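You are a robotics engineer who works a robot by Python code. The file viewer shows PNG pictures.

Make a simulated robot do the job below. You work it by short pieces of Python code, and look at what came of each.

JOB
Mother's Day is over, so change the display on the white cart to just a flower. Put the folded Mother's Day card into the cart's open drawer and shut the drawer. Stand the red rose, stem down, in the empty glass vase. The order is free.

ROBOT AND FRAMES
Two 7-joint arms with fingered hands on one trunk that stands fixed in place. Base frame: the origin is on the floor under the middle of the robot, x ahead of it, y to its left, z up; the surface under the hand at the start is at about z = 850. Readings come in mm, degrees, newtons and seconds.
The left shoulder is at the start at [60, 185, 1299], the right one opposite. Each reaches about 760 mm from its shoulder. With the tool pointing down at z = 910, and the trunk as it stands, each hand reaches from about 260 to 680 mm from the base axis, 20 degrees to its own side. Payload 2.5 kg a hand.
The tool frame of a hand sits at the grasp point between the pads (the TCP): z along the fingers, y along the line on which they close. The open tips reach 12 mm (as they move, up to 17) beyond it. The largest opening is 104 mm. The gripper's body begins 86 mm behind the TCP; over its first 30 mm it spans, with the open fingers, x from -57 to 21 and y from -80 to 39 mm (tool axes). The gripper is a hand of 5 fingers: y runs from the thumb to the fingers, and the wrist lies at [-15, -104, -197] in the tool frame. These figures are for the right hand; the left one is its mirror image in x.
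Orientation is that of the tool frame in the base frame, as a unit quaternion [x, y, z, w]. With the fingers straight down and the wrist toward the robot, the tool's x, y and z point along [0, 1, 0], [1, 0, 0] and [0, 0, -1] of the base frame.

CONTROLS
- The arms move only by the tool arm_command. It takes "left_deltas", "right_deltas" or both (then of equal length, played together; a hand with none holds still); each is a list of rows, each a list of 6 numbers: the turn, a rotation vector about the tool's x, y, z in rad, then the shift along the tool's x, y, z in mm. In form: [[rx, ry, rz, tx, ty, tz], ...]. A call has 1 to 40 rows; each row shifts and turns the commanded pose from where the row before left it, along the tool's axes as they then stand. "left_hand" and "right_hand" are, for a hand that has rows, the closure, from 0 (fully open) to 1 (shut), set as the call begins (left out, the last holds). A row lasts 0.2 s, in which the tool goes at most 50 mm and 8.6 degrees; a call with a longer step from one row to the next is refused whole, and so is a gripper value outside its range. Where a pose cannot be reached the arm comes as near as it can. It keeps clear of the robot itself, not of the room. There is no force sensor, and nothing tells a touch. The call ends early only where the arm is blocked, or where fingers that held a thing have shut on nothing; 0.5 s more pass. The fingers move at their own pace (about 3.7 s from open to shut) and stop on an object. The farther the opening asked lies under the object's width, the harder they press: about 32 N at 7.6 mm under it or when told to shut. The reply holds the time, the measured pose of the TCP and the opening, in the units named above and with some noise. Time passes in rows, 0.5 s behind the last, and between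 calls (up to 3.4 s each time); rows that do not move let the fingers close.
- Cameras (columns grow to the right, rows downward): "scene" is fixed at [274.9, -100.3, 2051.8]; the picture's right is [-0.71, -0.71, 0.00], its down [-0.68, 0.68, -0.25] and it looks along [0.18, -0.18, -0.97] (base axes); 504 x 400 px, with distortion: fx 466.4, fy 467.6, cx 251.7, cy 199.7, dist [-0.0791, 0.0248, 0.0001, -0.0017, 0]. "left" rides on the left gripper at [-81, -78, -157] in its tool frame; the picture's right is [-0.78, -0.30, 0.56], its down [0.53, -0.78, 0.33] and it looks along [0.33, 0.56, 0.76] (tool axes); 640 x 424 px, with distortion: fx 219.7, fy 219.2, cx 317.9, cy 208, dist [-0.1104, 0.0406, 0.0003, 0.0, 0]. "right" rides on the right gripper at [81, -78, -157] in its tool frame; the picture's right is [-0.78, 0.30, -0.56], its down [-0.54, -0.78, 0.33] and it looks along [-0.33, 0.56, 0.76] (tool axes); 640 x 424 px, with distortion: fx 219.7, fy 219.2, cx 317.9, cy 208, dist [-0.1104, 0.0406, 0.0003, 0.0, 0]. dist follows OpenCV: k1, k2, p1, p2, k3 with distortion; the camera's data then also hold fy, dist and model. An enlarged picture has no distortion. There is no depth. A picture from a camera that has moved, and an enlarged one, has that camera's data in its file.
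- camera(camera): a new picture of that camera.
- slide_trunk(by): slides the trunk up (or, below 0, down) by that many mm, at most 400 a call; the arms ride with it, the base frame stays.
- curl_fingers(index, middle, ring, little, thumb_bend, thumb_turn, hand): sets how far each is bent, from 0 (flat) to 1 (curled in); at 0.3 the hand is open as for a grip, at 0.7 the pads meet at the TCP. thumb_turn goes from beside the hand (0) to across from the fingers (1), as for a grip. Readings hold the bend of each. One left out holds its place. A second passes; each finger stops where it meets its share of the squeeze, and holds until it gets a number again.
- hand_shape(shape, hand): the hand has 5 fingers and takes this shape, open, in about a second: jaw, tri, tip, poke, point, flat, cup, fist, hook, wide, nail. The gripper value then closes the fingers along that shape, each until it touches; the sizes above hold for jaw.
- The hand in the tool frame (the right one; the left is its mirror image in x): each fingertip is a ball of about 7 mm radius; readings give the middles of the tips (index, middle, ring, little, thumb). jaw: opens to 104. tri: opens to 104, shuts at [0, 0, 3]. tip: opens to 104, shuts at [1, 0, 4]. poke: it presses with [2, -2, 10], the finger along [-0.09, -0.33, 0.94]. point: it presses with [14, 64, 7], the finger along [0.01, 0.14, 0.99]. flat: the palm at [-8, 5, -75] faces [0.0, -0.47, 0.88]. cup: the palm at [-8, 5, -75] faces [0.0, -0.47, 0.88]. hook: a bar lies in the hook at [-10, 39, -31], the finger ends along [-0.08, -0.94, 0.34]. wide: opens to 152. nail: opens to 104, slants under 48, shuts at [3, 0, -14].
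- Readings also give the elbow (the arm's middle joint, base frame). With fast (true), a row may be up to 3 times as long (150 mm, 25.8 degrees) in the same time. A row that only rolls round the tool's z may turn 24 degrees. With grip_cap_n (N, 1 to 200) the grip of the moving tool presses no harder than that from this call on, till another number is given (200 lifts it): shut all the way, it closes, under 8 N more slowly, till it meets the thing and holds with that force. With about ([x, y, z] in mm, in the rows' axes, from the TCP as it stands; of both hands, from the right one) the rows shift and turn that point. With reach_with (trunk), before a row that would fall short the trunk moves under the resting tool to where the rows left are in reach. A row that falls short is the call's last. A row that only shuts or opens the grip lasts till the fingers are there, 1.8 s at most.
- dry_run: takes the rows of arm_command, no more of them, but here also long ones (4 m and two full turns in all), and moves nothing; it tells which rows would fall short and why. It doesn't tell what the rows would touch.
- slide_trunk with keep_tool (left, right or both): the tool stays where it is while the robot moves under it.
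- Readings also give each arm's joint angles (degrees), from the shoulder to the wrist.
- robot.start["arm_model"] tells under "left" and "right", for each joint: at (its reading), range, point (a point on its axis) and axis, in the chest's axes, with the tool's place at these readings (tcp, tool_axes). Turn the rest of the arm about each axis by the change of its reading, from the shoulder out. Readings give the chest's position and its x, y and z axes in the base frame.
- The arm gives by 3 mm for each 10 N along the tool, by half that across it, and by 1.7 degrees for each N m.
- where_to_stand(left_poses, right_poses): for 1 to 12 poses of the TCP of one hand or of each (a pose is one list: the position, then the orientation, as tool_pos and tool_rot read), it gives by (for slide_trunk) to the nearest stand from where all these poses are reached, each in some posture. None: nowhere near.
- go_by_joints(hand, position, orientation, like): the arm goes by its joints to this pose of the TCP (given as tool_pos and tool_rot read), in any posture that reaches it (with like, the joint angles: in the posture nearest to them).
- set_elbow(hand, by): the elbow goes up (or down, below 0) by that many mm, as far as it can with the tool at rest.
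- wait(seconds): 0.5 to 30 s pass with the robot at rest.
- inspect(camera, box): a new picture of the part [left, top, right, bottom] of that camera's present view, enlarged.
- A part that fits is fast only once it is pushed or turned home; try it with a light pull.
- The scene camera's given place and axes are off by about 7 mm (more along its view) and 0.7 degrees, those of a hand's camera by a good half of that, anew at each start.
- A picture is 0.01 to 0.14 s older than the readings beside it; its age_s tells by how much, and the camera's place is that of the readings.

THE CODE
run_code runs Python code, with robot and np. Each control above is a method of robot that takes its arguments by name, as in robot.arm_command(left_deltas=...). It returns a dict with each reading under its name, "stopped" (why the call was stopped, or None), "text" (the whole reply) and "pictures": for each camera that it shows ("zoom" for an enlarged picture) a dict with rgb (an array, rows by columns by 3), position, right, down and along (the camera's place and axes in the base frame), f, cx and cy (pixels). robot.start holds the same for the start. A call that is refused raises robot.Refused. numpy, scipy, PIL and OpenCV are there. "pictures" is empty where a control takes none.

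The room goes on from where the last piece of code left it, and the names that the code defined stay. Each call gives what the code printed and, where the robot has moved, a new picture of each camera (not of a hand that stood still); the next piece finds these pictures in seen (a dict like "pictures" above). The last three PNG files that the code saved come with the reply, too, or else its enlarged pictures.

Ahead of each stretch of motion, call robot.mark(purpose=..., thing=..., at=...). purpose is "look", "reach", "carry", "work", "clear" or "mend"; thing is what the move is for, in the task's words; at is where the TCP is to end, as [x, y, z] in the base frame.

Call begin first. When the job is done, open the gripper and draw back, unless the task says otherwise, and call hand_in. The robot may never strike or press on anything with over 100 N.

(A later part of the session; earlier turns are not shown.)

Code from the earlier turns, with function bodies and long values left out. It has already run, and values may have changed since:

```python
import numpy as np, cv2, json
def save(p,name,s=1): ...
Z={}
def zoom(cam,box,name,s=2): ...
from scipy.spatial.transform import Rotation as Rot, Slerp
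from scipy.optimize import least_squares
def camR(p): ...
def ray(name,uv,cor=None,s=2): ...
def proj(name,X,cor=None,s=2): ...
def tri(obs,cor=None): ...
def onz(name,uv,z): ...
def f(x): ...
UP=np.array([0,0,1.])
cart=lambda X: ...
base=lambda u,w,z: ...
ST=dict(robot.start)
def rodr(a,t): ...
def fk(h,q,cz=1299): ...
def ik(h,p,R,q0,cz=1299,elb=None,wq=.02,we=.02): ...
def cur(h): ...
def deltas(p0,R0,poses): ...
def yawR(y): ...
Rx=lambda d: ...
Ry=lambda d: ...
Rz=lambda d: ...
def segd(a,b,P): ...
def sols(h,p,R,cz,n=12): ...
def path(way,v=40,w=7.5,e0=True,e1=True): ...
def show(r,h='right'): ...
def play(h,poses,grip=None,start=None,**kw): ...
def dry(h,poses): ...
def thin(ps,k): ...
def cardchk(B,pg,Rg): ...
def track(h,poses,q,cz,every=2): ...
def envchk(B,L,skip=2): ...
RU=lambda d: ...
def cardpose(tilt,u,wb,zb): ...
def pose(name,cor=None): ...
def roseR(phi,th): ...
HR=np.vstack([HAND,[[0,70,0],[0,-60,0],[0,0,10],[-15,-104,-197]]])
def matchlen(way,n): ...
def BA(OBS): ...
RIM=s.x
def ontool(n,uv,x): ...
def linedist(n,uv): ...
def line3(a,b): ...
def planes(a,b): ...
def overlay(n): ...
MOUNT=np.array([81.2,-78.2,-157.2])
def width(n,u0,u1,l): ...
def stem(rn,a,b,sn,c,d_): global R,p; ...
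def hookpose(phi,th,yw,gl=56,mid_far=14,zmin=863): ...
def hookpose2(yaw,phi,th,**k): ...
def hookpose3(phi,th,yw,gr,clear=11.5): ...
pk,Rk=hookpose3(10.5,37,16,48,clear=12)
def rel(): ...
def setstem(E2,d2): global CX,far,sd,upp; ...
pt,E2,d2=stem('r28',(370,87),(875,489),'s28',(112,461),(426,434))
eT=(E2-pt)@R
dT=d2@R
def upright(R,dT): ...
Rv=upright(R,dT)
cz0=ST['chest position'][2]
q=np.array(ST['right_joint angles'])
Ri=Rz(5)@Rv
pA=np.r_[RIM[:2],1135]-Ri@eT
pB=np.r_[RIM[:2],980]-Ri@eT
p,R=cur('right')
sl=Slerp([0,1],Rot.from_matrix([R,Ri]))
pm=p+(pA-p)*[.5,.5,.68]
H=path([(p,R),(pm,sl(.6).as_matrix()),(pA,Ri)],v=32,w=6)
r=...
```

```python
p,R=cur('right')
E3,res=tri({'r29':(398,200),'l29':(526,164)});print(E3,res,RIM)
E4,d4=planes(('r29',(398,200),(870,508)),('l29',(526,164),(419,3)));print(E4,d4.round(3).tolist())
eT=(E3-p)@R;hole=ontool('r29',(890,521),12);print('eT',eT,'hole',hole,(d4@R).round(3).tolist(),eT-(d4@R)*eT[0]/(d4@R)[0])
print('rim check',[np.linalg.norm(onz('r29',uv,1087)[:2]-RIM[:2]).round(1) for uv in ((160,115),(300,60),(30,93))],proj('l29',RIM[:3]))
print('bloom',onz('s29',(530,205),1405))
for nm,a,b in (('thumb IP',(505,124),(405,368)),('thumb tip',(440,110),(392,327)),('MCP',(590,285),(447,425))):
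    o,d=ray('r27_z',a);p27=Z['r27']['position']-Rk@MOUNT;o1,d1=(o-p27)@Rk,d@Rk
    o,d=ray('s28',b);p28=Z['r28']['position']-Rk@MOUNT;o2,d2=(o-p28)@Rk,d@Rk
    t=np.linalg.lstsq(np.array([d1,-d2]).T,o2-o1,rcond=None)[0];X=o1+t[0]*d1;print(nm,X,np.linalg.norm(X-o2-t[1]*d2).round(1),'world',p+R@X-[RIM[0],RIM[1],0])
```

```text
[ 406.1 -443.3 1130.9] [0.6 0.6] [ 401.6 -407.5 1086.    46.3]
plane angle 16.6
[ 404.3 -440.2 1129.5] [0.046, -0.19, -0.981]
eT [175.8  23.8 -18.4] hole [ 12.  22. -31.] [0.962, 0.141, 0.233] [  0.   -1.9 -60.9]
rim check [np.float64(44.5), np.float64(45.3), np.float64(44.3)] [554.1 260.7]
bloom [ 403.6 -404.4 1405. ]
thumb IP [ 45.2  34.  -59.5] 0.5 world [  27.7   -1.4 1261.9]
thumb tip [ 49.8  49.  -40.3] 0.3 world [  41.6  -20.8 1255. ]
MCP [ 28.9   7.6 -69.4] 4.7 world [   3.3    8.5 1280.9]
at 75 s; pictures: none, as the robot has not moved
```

```python
hT=np.array([0,3,-55.]);dT=(eT-hT)/np.linalg.norm(eT-hT);print(R@dT*100)
prof=np.array([(33,870),(42.5,905),(37,940),(26,975),(22.5,1000),(23.5,1030),(27.5,1052),(32,1063),(41,1077),(47,1085),(46,1091),(41,1091),(37,1079),(28.5,1065),(24.5,1053),(20.5,1030),(19.5,1000),(23,975),(34,940),(39,905),(30,872)])
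PP=np.vstack([a+(b-a)*np.linspace(0,1,20)[:,None] for a,b in zip(prof[:-1],prof[1:])])
SPH=np.array([[49.8,49,-40,9],[47.5,41,-50,10],[45.2,34,-59.5,12],[38,20,-65,11],[30,8,-70,14],[24,-7,-85,19],[14,-25,-100,17],[8,14,-33,10],[7,-8,-42,10],[6,-5,-57,8],[12,30,-70,13],[10,22,-52,10],[2,-50,-135,24],[-15,-70,-160,42],[88,-88,-172,28]])
def vclear(X):
    rz=np.c_[np.linalg.norm(X[:,:2]-RIM[:2],axis=1),X[:,2]];return np.linalg.norm(rz[:,None]-PP[None],axis=2).min(1)
def inspose(tx,ty,nx,ny,depth):
    d=np.array([np.tan(np.radians(tx)),np.tan(np.radians(ty)),-1]);d/=np.linalg.norm(d);d0=R@dT;ax=np.cross(d0,d)
    R_=Rot.from_rotvec(ax/np.linalg.norm(ax)*np.arccos(d0@d)).as_matrix()@R
    return np.array([RIM[0]+nx,RIM[1]+ny,1010])+depth*d-R_@eT,R_
STEM=np.array([eT-k*dT for k in np.linspace(0,150,25)])
out=[]
for tx in (0,4,8,12):
  for ty in (-9,-6,-3,0,3):
    best=None
    for nx in (-8,-4,0):
      for ny in (-8,-4,0,4):
        if np.hypot(nx,ny)>9: continue
        for depth in range(20,110,2):
            p_,R_=inspose(tx,ty,nx,ny,depth)
            if (vclear(p_+SPH[:,:3]@R_.T)-SPH[:,3]).min()<6 or vclear(p_+STEM@R_.T).min()<7: break
        if best is None or depth>best[0]: best=(depth,nx,ny)
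    print(tx,ty,best)
```

```text
[  2.  -15.8 -98.7]
0 -9 (32, -8, -4)
0 -6 (32, -8, -4)
0 -3 (32, -8, -4)
0 0 (32, -8, -4)
0 3 (32, -8, 4)
4 -9 (42, -8, -4)
4 -6 (44, -8, -4)
4 -3 (44, -8, -4)
4 0 (44, -8, 0)
4 3 (42, -8, 4)
8 -9 (50, -4, -8)
8 -6 (52, -8, -4)
8 -3 (56, -8, -4)
8 0 (56, -8, 0)
8 3 (56, -8, 4)
12 -9 (48, -4, -8)
12 -6 (52, -4, -8)
12 -3 (54, -4, -8)
12 0 (54, -8, 0)
12 3 (56, -8, 0)
at 75 s; pictures: none, as the robot has not moved
```

```python
a=(8,-4,-8,-3)
H=path([(p,R),inspose(8,-4,0,-3,-108),inspose(8,-4,-3,-3,-55)],v=16,w=3)
print(np.array([x+y@eT-[RIM[0],RIM[1],0] for x,y in H]))
if dry('right',H+[inspose(*a,0),inspose(*a,54)])['text'].startswith('every'):
    robot.mark(purpose='carry',thing='red rose',at=inspose(*a,52)[0].round(1).tolist())
    r=play('right',H)
    zoom('right',[0,0,460,340],'r30');zoom('scene',[250,70,400,220],'s30');zoom('left',[300,0,440,145],'l30')
```

```text
[[   2.   -30.8 1130.9]
 [  -2.3  -22.  1130.2]
 [  -8.   -10.1 1127.9]
 [ -13.4    1.2 1122.7]
 [ -15.     4.4 1109.9]
 [ -14.5    4.  1095.6]
 [ -13.5    3.2 1083.7]
 [ -12.3    2.2 1074.6]
 [ -11.3    1.4 1068.1]
 [ -10.6    0.8 1064.3]]
every row is in reach
right fingertips at the last pose, as now bent (base frame): [[368.0, -396.0, 1131.0], [365.0, -399.0, 1145.0], [362.0, -395.0, 1162.0], [362.0, -393.0, 1176.0], [422.0, -409.0, 1088.0]]
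stopped None | t 77.3 chest [-0.7, -0.8, 1235.1]
  tool_pos [363.3, -446.8, 1236.2]
  tool_rot [0.54, 0.524, -0.461, 0.47]
  width 55.9
  bend [1.0, 1.0, 1.0, 1.0, 0.73, 0.15]
  fingertips [[5.6, -5.2, -57.5], [-8.8, -6.4, -56.7], [-25.3, -9.5, -63.4], [-37.5, -9.7, -67.0], [48.4, 49.2, -38.9]]
  joint angles [24.5, 44.6, 4.9, 141.2, -17.5, -106.7, -48.2]
  elbow [157.4, -376.9, 1070.4]
["right joints allow a turn about the tool's z of: [230.0, -10.0]"]
r30 (422, 640, 3) 252.8 422.0 259.3
s30 (396, 504, 3) 1216.3 57.6 342.3
l30 (422, 640, 3) 573.4 172.7 588.6
at 77 s; pictures: scene, right, r30.png, s30.png, l30.png
```

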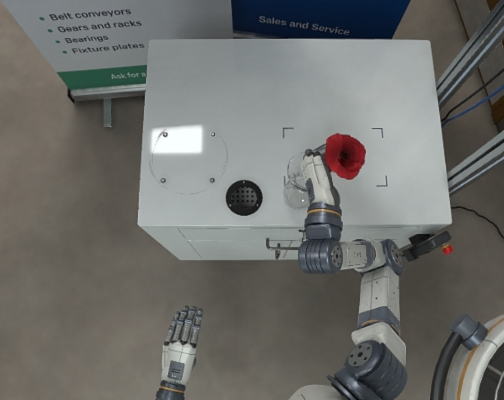

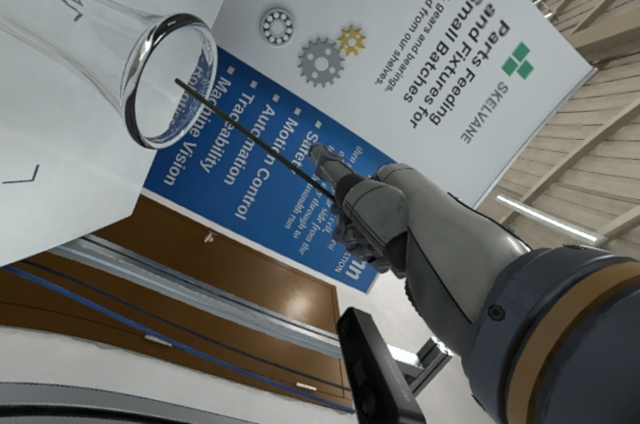

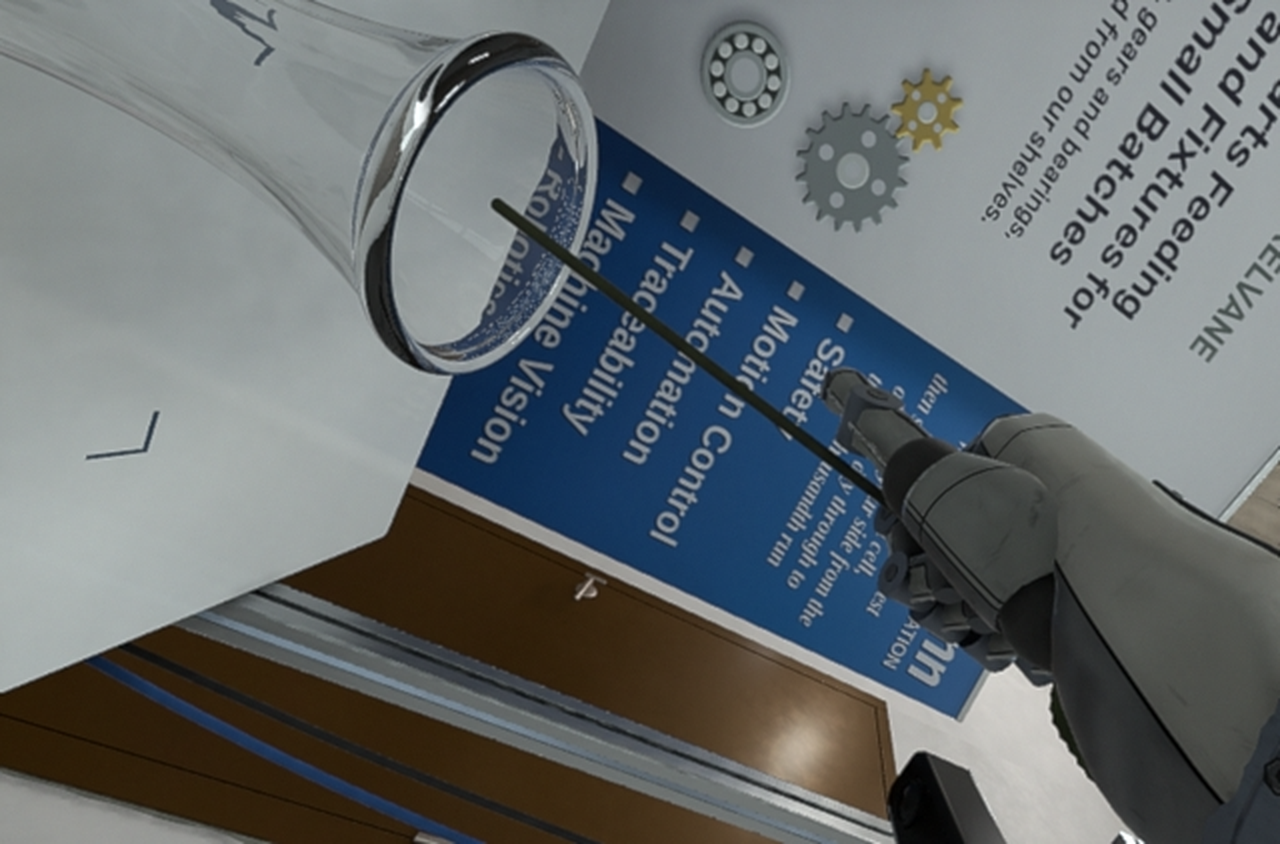

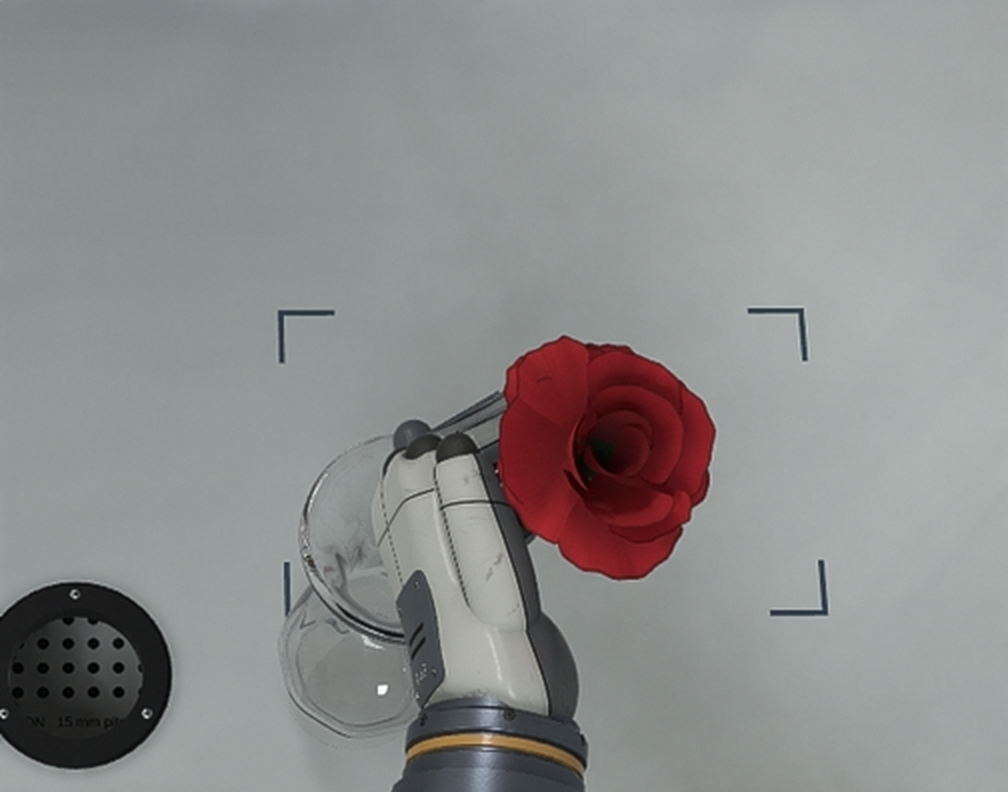

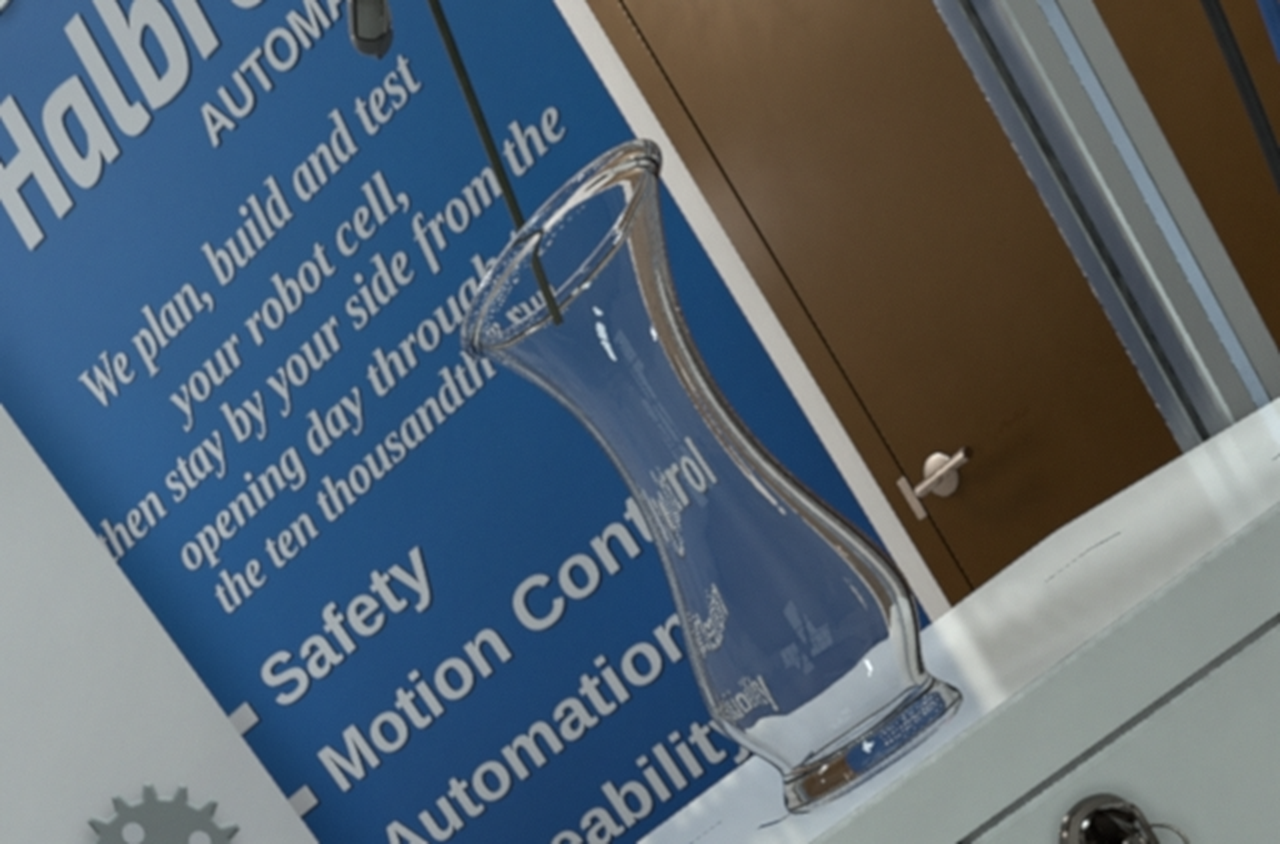

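```python
p,R=cur('right')
E3,res=tri({'r30':(495,203),'l30':(558,323)});print(E3-[RIM[0],RIM[1],0],res)
eT=(E3-p)@R
def plane_n(n,a,b):
    o,d1=ray(n,a);nn=np.cross(d1,ray(n,b)[1]);return nn/np.linalg.norm(nn)
n1=plane_n('r30',(495,203),(878,495));n2=plane_n('l30',(558,323),(434,3))
def fd(x):
    d=np.r_[x,-1];d/=np.linalg.norm(d);e=eT;dd=d@R;h=e-dd*(e[0]+10)/dd[0]
    return [d@n1*200,d@n2*100,(h[1]-5)/4,(h[2]+56)/5]
s=least_squares(fd,[0,0]);d=np.r_[s.x,-1];d/=np.linalg.norm(d);dT=d@R;print(np.degrees(np.arctan(s.x)),s.fun,eT,eT-dT*eT[0]/dT[0],'calyx px',proj('s30',E3-280*d))
print('rim check',[np.linalg.norm(onz('r30',uv,1087)[:2]-RIM[:2]).round(1) for uv in ((510,32),(598,150),(440,374),(352,230),(530,335),(410,85))])
STEM=np.array([eT-k*dT for k in np.linspace(0,150,25)])
for tx in (8,11,14):
  for ty in (-9,-6,-3,0):
    best=None
    for nx in (-9,-6,-3,0,3):
      for ny in (-8,-4,0,4):
        if np.hypot(nx,ny)>10: continue
        for depth in range(20,110,2):
            p_,R_=inspose(tx,ty,nx,ny,depth)
            if (vclear(p_+SPH[:,:3]@R_.T)-SPH[:,3]).min()<6 or vclear(p_+STEM@R_.T).min()<7: break
        if best is None or depth>best[0]: best=(depth,nx,ny)
    print(tx,ty,best)
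```

```text
[  15.2   -8.1 1072. ] [0.3 0.3]
[15.3 -7. ] [-0.1  0.3 -0.3  0.1] [168.2  49.2  -9.4] [  0.    6.3 -52.8] calyx px [591.3 468.1]
rim check [np.float64(48.2), np.float64(46.3), np.float64(45.3), np.float64(51.5), np.float64(46.8), np.float64(51.2)]
8 -9 (44, -6, -8)
8 -6 (52, 0, -8)
8 -3 (54, -6, -8)
8 0 (56, -6, -8)
11 -9 (44, 0, -8)
11 -6 (50, 0, -8)
11 -3 (54, 3, -8)
11 0 (56, 0, -8)
14 -9 (40, -3, -8)
14 -6 (46, 0, -8)
14 -3 (50, 0, -8)
14 0 (54, 3, -8)
at 77 s; pictures: none, as the robot has not moved
```

```python
a=(11,-2,0,-6)
H=path([(p,R),inspose(12.5,-3.5,5,-6,-20),inspose(*a,52)],v=15,w=3)
print(np.array([x+y@eT-[RIM[0],RIM[1],0] for x,y in H]))
print([round((vclear(x+SPH[:,:3]@y.T)-SPH[:,3]).min()) for x,y in H],[round(vclear(x+STEM@y.T).min()) for x,y in H])
if dry('right',H)['text'].startswith('every'):
    robot.mark(purpose='carry',thing='red rose',at=H[-1][0].round(1).tolist())
    r=play('right',H)
    zoom('right',[0,0,460,340],'r31');zoom('scene',[250,110,400,230],'s31');zoom('left',[300,0,440,145],'l31')
```

```text
[[  12.5   -7.4 1066.5]
 [   8.1   -6.3 1056.8]
 [   3.4   -5.1 1043.4]
 [   0.7   -4.8 1029.5]
 [  -0.2   -5.2 1015.6]
 [   0.2   -5.6 1001.7]
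 [   1.7   -6.1  988.2]
 [   4.1   -6.7  977. ]
 [   6.5   -7.2  968.4]
 [   8.6   -7.5  962.5]
 [   9.9   -7.8  959. ]]
[92, 84, 72, 59, 46, 34, 24, 18, 13, 9, 6] [14, 15, 16, 16, 15, 13, 12, 12, 13, 13, 13]
every row is in reach
right fingertips at the last pose, as now bent (base frame): [[365.0, -402.0, 1131.0], [364.0, -407.0, 1145.0], [361.0, -404.0, 1162.0], [362.0, -403.0, 1176.0], [415.0, -411.0, 1083.0]]
stopped None | t 79.9 chest [-0.7, -0.8, 1235.1]
  tool_pos [370.8, -460.6, 1122.6]
  tool_rot [0.538, 0.564, -0.455, 0.43]
  width 55.9
  bend [1.0, 1.0, 1.0, 1.0, 0.73, 0.15]
  fingertips [[5.6, -5.2, -57.5], [-8.8, -6.4, -56.7], [-25.3, -9.5, -63.4], [-37.5, -9.7, -67.0], [48.4, 49.2, -38.9]]
  joint angles [0.4, 36.8, 10.7, 137.2, -22.2, -90.1, -37.8]
  elbow [80.1, -350.2, 1018.4]
["right joints allow a turn about the tool's z of: [220.0, -60.0]"]
r31 (422, 640, 3) 252.8 422.0 259.3
s31 (396, 504, 3) 1524.1 9.3 295.8
l31 (422, 640, 3) 573.4 172.7 588.6
at 80 s; pictures: scene, right, r31.png, s31.png, l31.png
```

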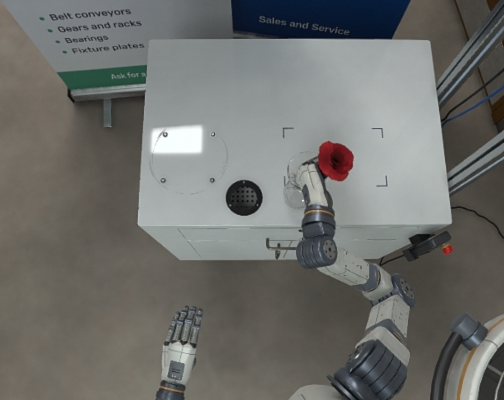

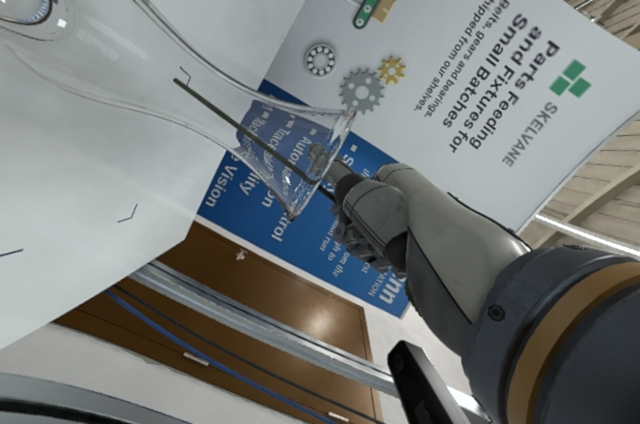

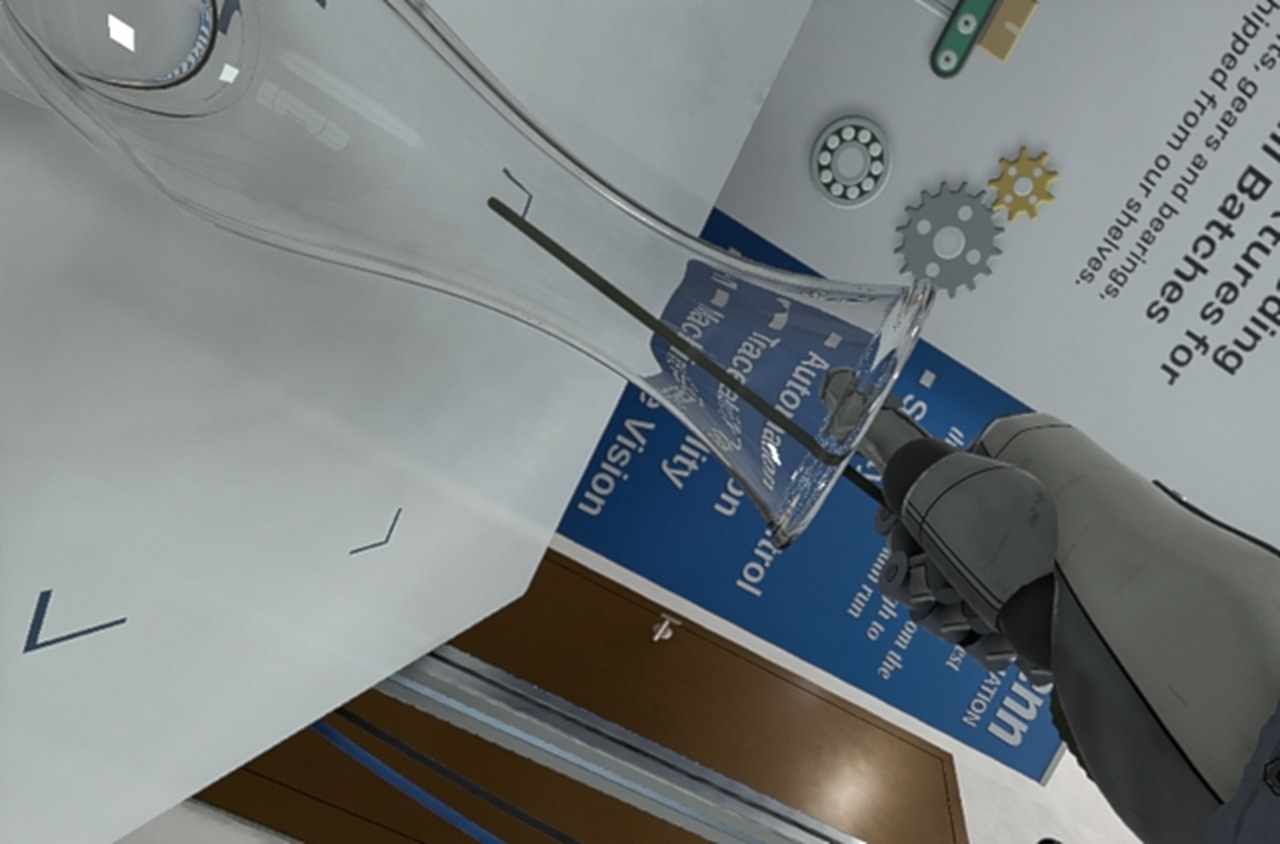

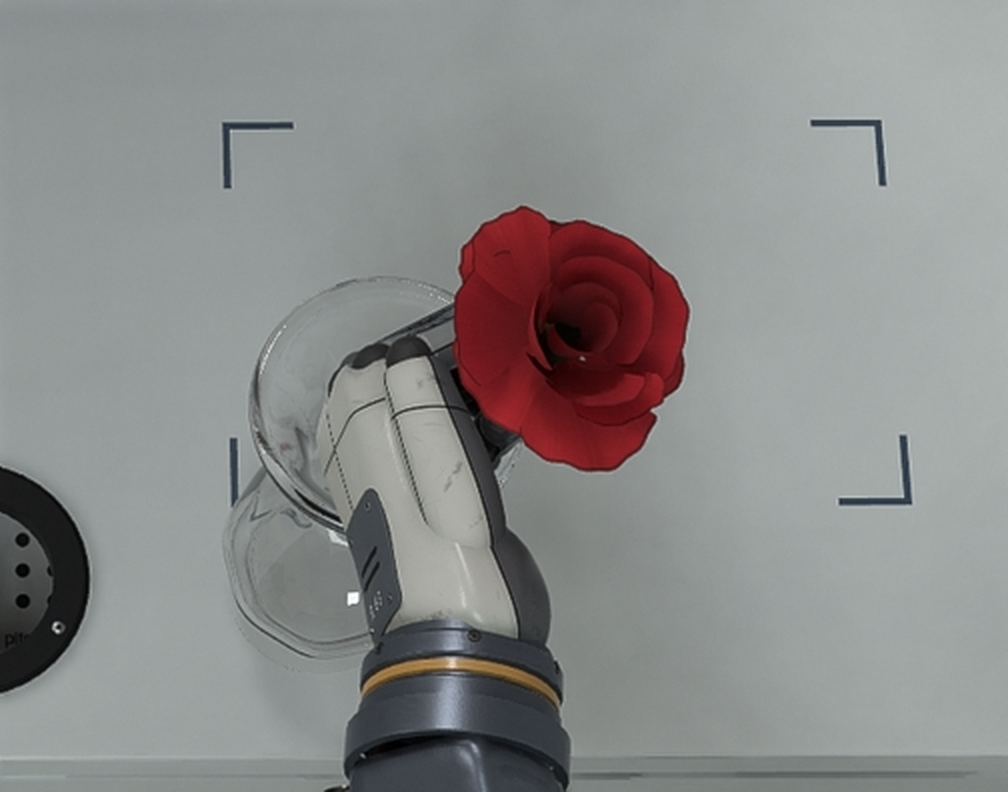

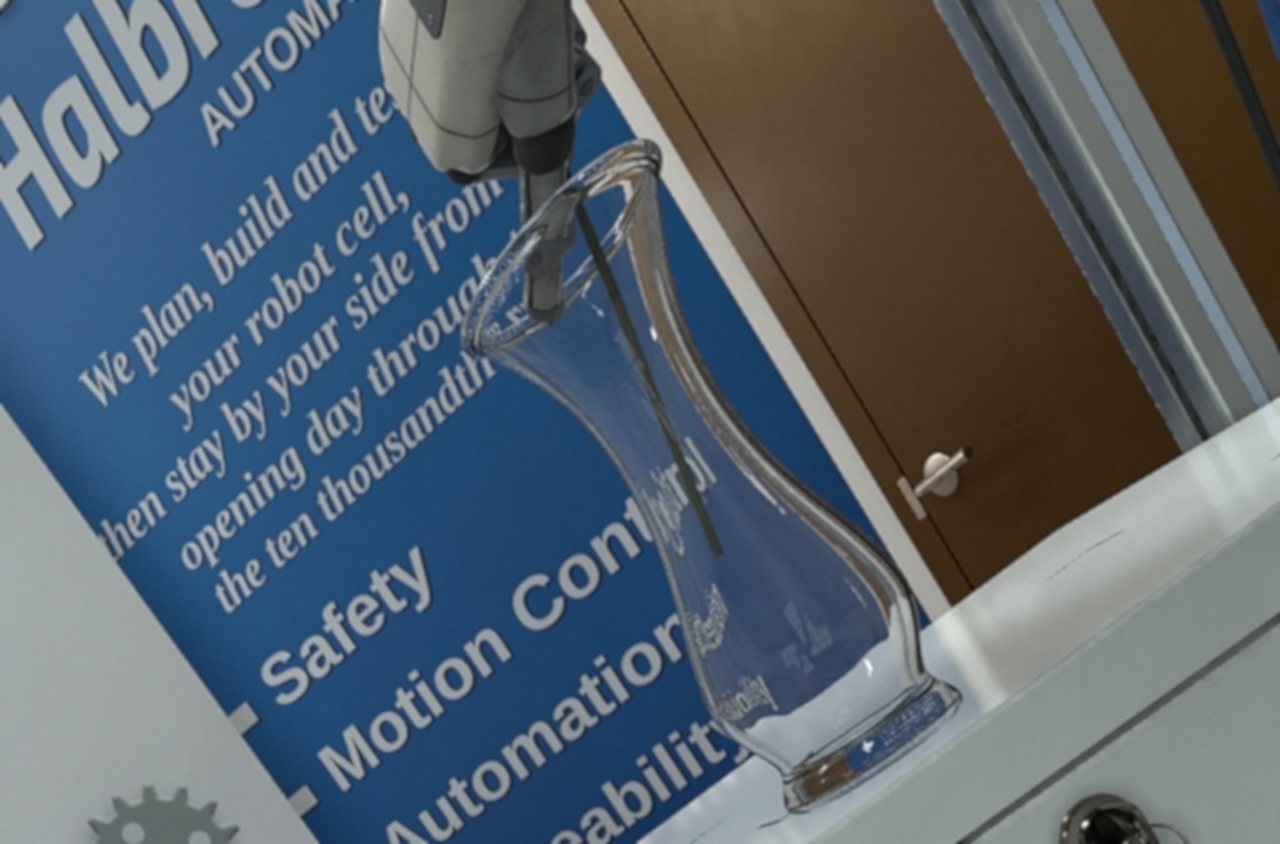

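```python
p,R=cur('right')
SW=np.array([[8,0,-38],[8,8,-29],[10,20,-19],[8,34,-12],[8,50,-5],[8,60,3],[10,40,-30],[10,58,-38]]);print(vclear(p+SW@R.T)-9)
robot.mark(purpose='clear',thing='red rose',at=p.round(1).tolist())
r=robot.curl_fingers(little=0.3,hand='right')
r=robot.curl_fingers(little=0.3,ring=0.3,hand='right')
r=robot.curl_fingers(little=0.3,ring=0.3,middle=0.3,hand='right');show(r)
zoom('right',[0,0,460,340],'r32');zoom('scene',[250,110,400,230],'s32');zoom('left',[300,0,440,145],'l32')
```

```text
[23.7 21.8 16.9 15.7 13.7 16.1 22.8 20.3]
stopped None | t 83.9 chest [-0.7, -0.8, 1235.1]
  tool_pos [370.8, -460.5, 1122.8]
  tool_rot [0.538, 0.564, -0.455, 0.43]
  width 55.8
  bend [1.0, 0.93, 0.86, 0.81, 0.73, 0.15]
  fingertips [[6.3, -5.7, -57.8], [-8.7, -6.0, -47.4], [-26.0, -6.1, -38.6], [-43.9, 0.0, -38.2], [48.4, 49.2, -38.9]]
  joint angles [0.4, 36.8, 10.7, 137.3, -22.2, -90.2, -37.8]
  elbow [80.1, -350.2, 1018.4]
r32 (422, 640, 3) 252.8 422.0 259.3
s32 (396, 504, 3) 1524.1 9.3 295.8
l32 (422, 640, 3) 573.4 172.7 588.6
at 84 s; pictures: scene, r32.png, s32.png, l32.png
```

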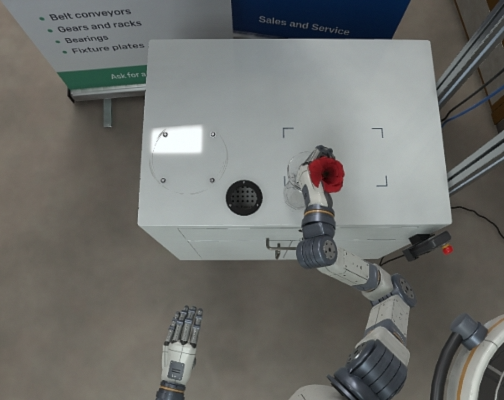

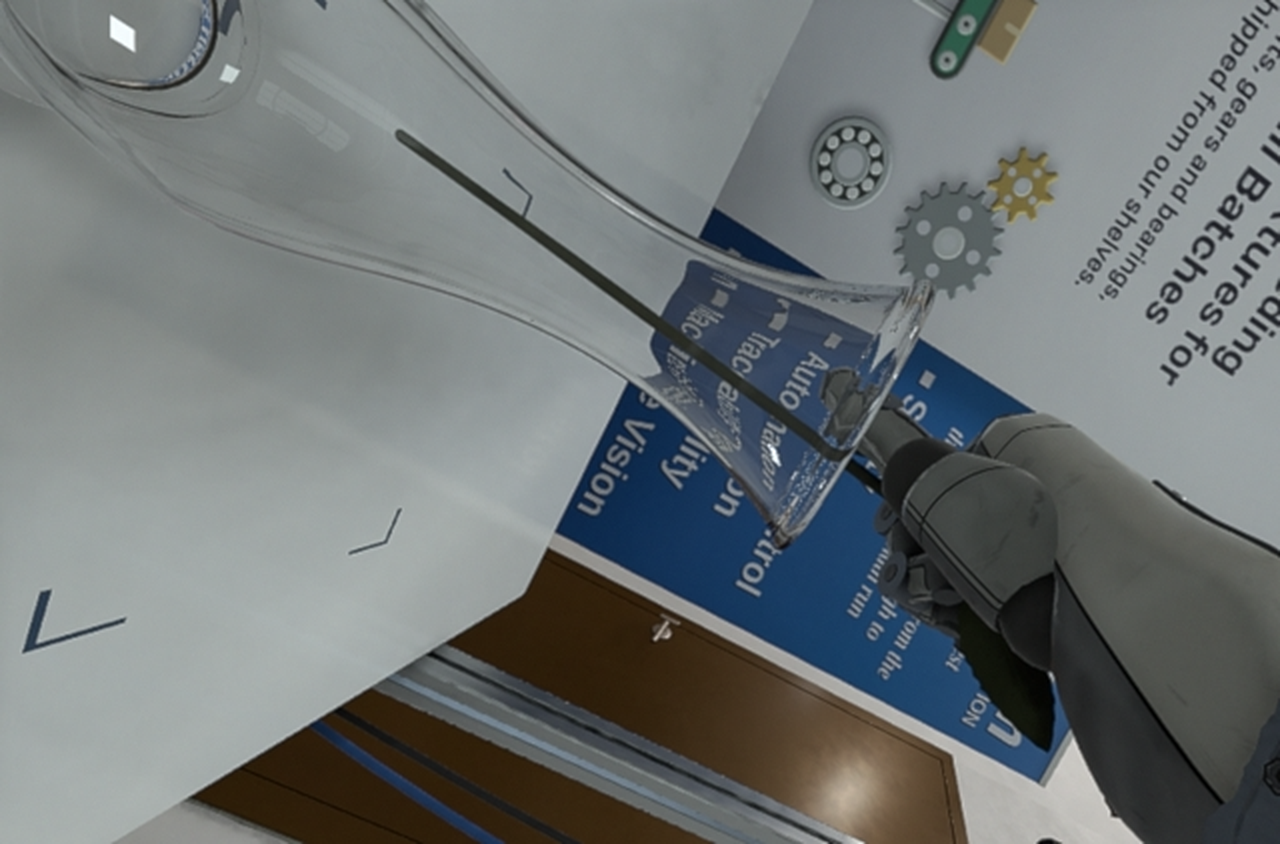

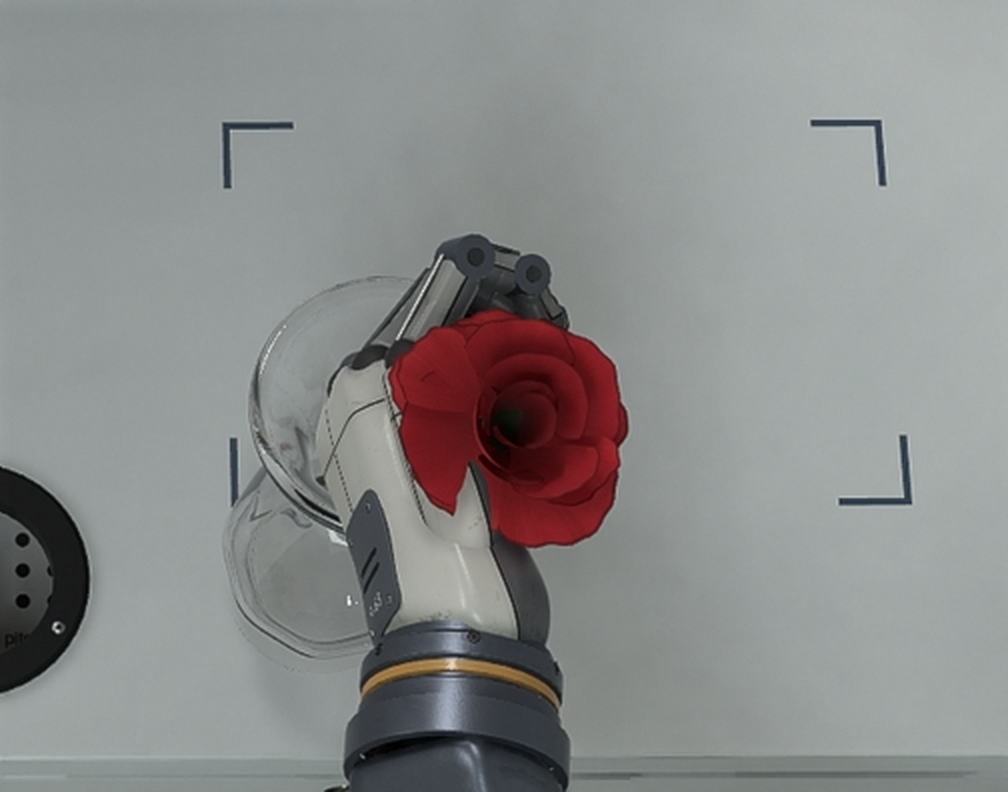

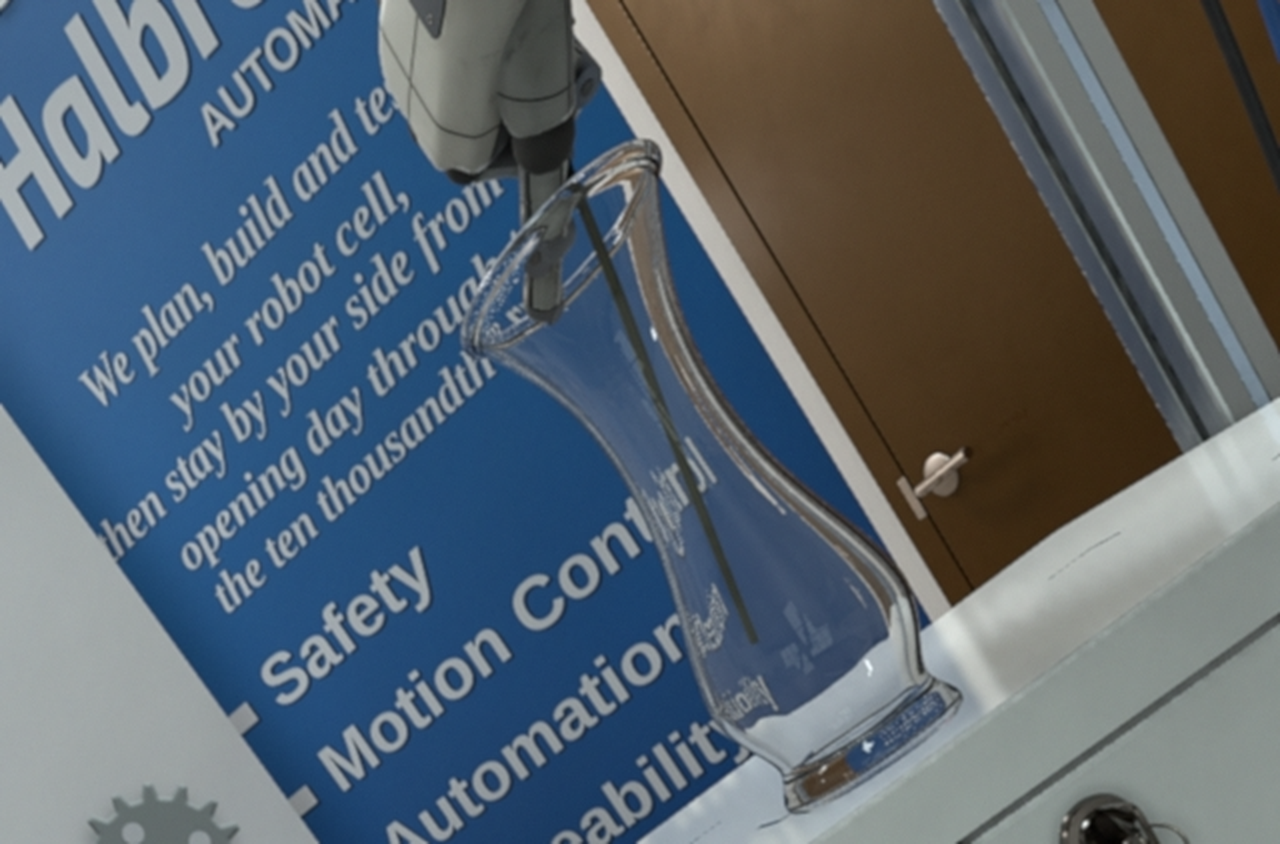

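```python
r=robot.curl_fingers(little=0.3,ring=0.3,middle=0.3,index=0.3,hand='right')
r=robot.wait(seconds=3.0);show(r)
zoom('right',[0,0,460,340],'r33');zoom('scene',[250,110,400,230],'s33');zoom('left',[300,0,440,145],'l33')
```

```text
stopped None | t 88.6 chest [-0.7, -0.8, 1235.1]
  tool_pos [370.8, -460.5, 1122.8]
  tool_rot [0.538, 0.564, -0.455, 0.43]
  width 44.9
  bend [0.78, 0.61, 0.56, 0.66, 0.73, 0.15]
  fingertips [[7.0, 8.0, -22.8], [-9.8, 26.4, -7.9], [-27.8, 30.3, -9.5], [-44.2, 18.5, -20.2], [48.4, 49.2, -38.9]]
  joint angles [0.4, 36.8, 10.7, 137.2, -22.2, -90.2, -37.8]
  elbow [80.1, -350.2, 1018.4]
r33 (422, 640, 3) 252.8 422.0 259.3
s33 (396, 504, 3) 1524.1 9.3 295.8
l33 (422, 640, 3) 573.4 172.7 588.6
at 89 s; pictures: scene, right, r33.png, s33.png, l33.png
```

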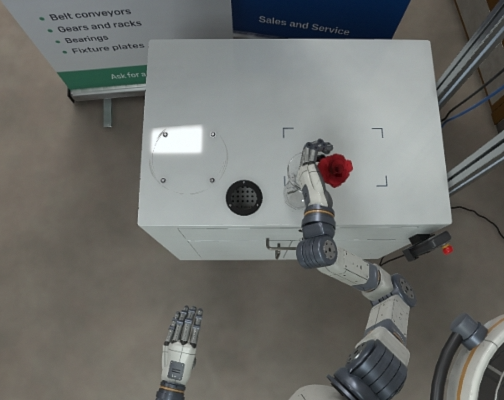

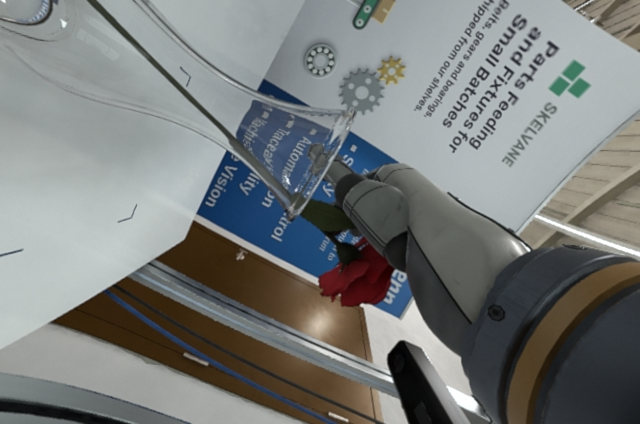

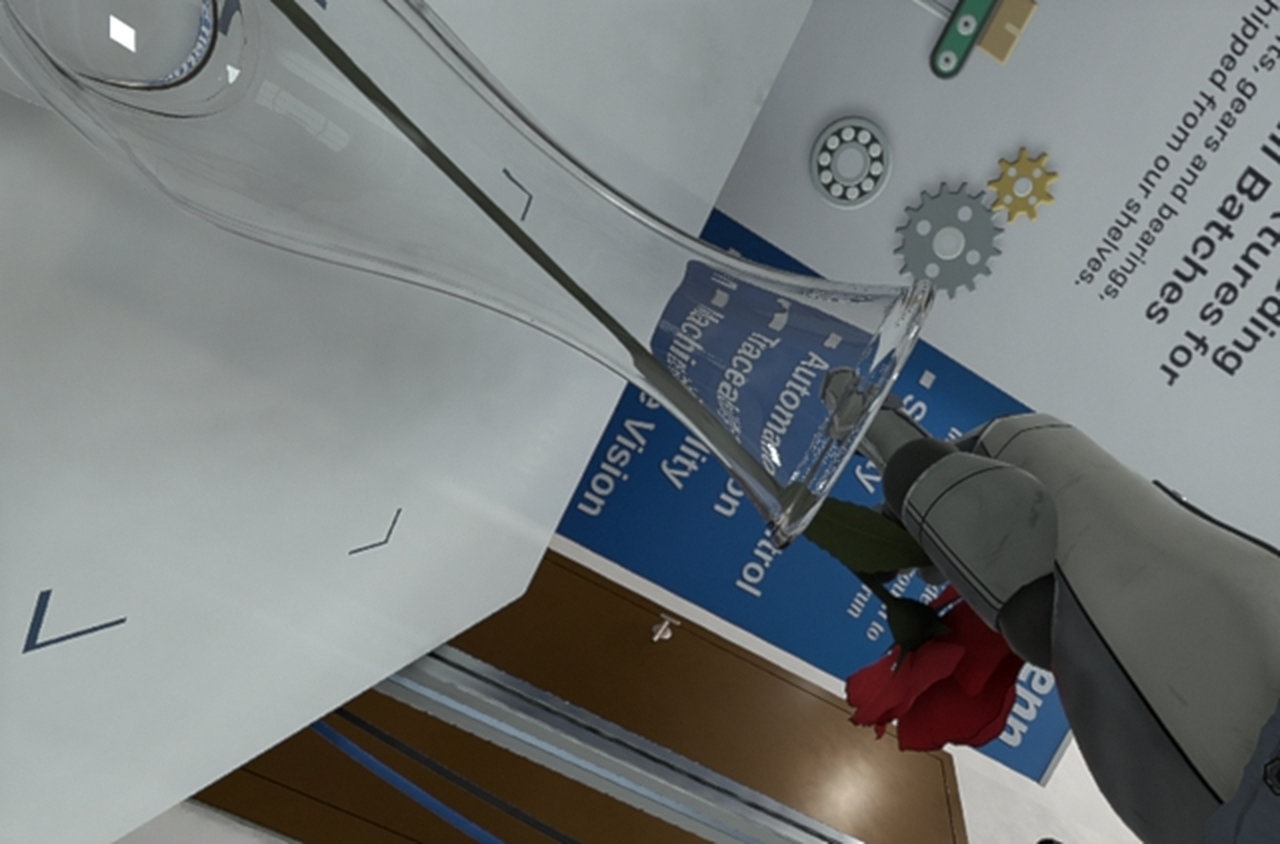

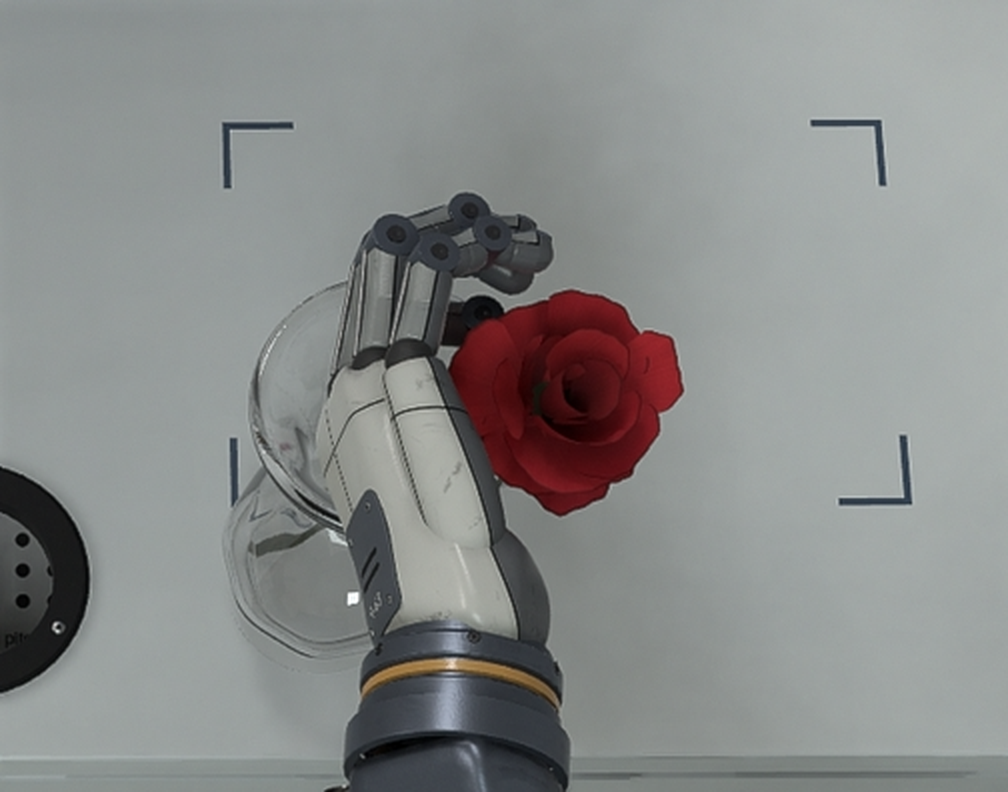

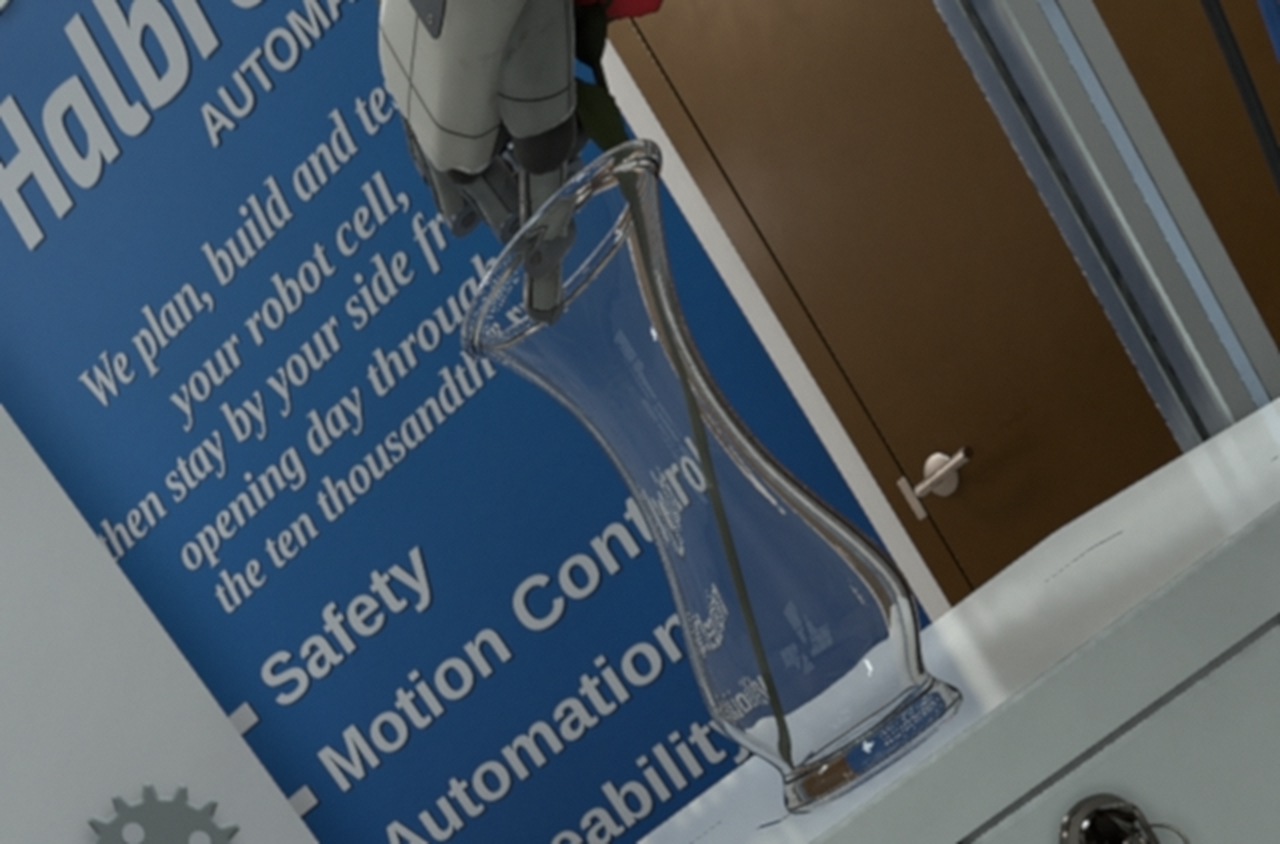

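```python
p,R=cur('right')
cal=tri({'r33':(897,603),'l33':(594,68)});print('calyx',cal,(cal[0]-p)@R)
blo=cal[0]+np.array([-8,-2,25.])
aw=R@[0,.8,-.6];aw[2]=0;aw/=np.linalg.norm(aw);print(aw.round(2).tolist())
pend=p+150*aw+70*UP
H=path([(p,R),(p+27*UP+11*aw,R),(p+45*UP+55*aw,R),(pend,Rz(18)@R)],v=24,w=5)
print([round((vclear(x+SPH[:,:3]@y.T)-SPH[:,3]).min()) for x,y in H])
S2=np.vstack([SPH[:7],SPH[10:],[list(t)+[8] for t in ST['right_fingertips'][:4]]])
print([round((np.linalg.norm(x+S2[:,:3]@y.T-blo,axis=1)-S2[:,3]).min()) for x,y in H])
if dry('right',H)['text'].startswith('every'):
    robot.mark(purpose='clear',thing='red rose',at=pend.round(1).tolist())
    r=play('right',H)
    zoom('scene',[250,110,400,230],'s34');zoom('left',[300,0,440,145],'l34')
```

```text
calyx (array([ 362.7, -427.4, 1126.3]), array([1.8, 1.8])) [  4.1  -8.  -33.1]
[0.8, 0.59, 0.0]
[13, 14, 16, 26, 44, 63, 82, 95, 101, 106, 108]
[26, 24, 38, 59, 81, 102, 122, 137, 146, 153, 157]
every row is in reach
right fingertips at the last pose, as now bent (base frame): [[490.0, -346.0, 1192.0], [515.0, -357.0, 1204.0], [519.0, -358.0, 1221.0], [508.0, -355.0, 1240.0], [519.0, -310.0, 1153.0]]
stopped None | t 91.3 chest [-0.7, -0.8, 1235.1]
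  tool_pos [491.5, -372.6, 1193.7]
  tool_rot [0.445, 0.643, -0.379, 0.495]
  width 45.6
  bend [0.74, 0.41, 0.43, 0.54, 0.73, 0.15]
  fingertips [[6.0, 11.7, -13.6], [-10.8, 46.6, 0.3], [-27.1, 43.4, -1.9], [-44.7, 32.2, -17.0], [48.4, 49.2, -38.9]]
  joint angles [34.2, 32.0, -9.1, 125.5, -12.7, -92.9, -48.6]
  elbow [206.3, -325.8, 1053.7]
["right joints allow a turn about the tool's z of: [220.0, -40.0]"]
s34 (396, 504, 3) 1524.1 9.3 295.8
l34 (422, 640, 3) 573.4 172.7 588.6
at 91 s; pictures: scene, right, s34.png, l34.png
```

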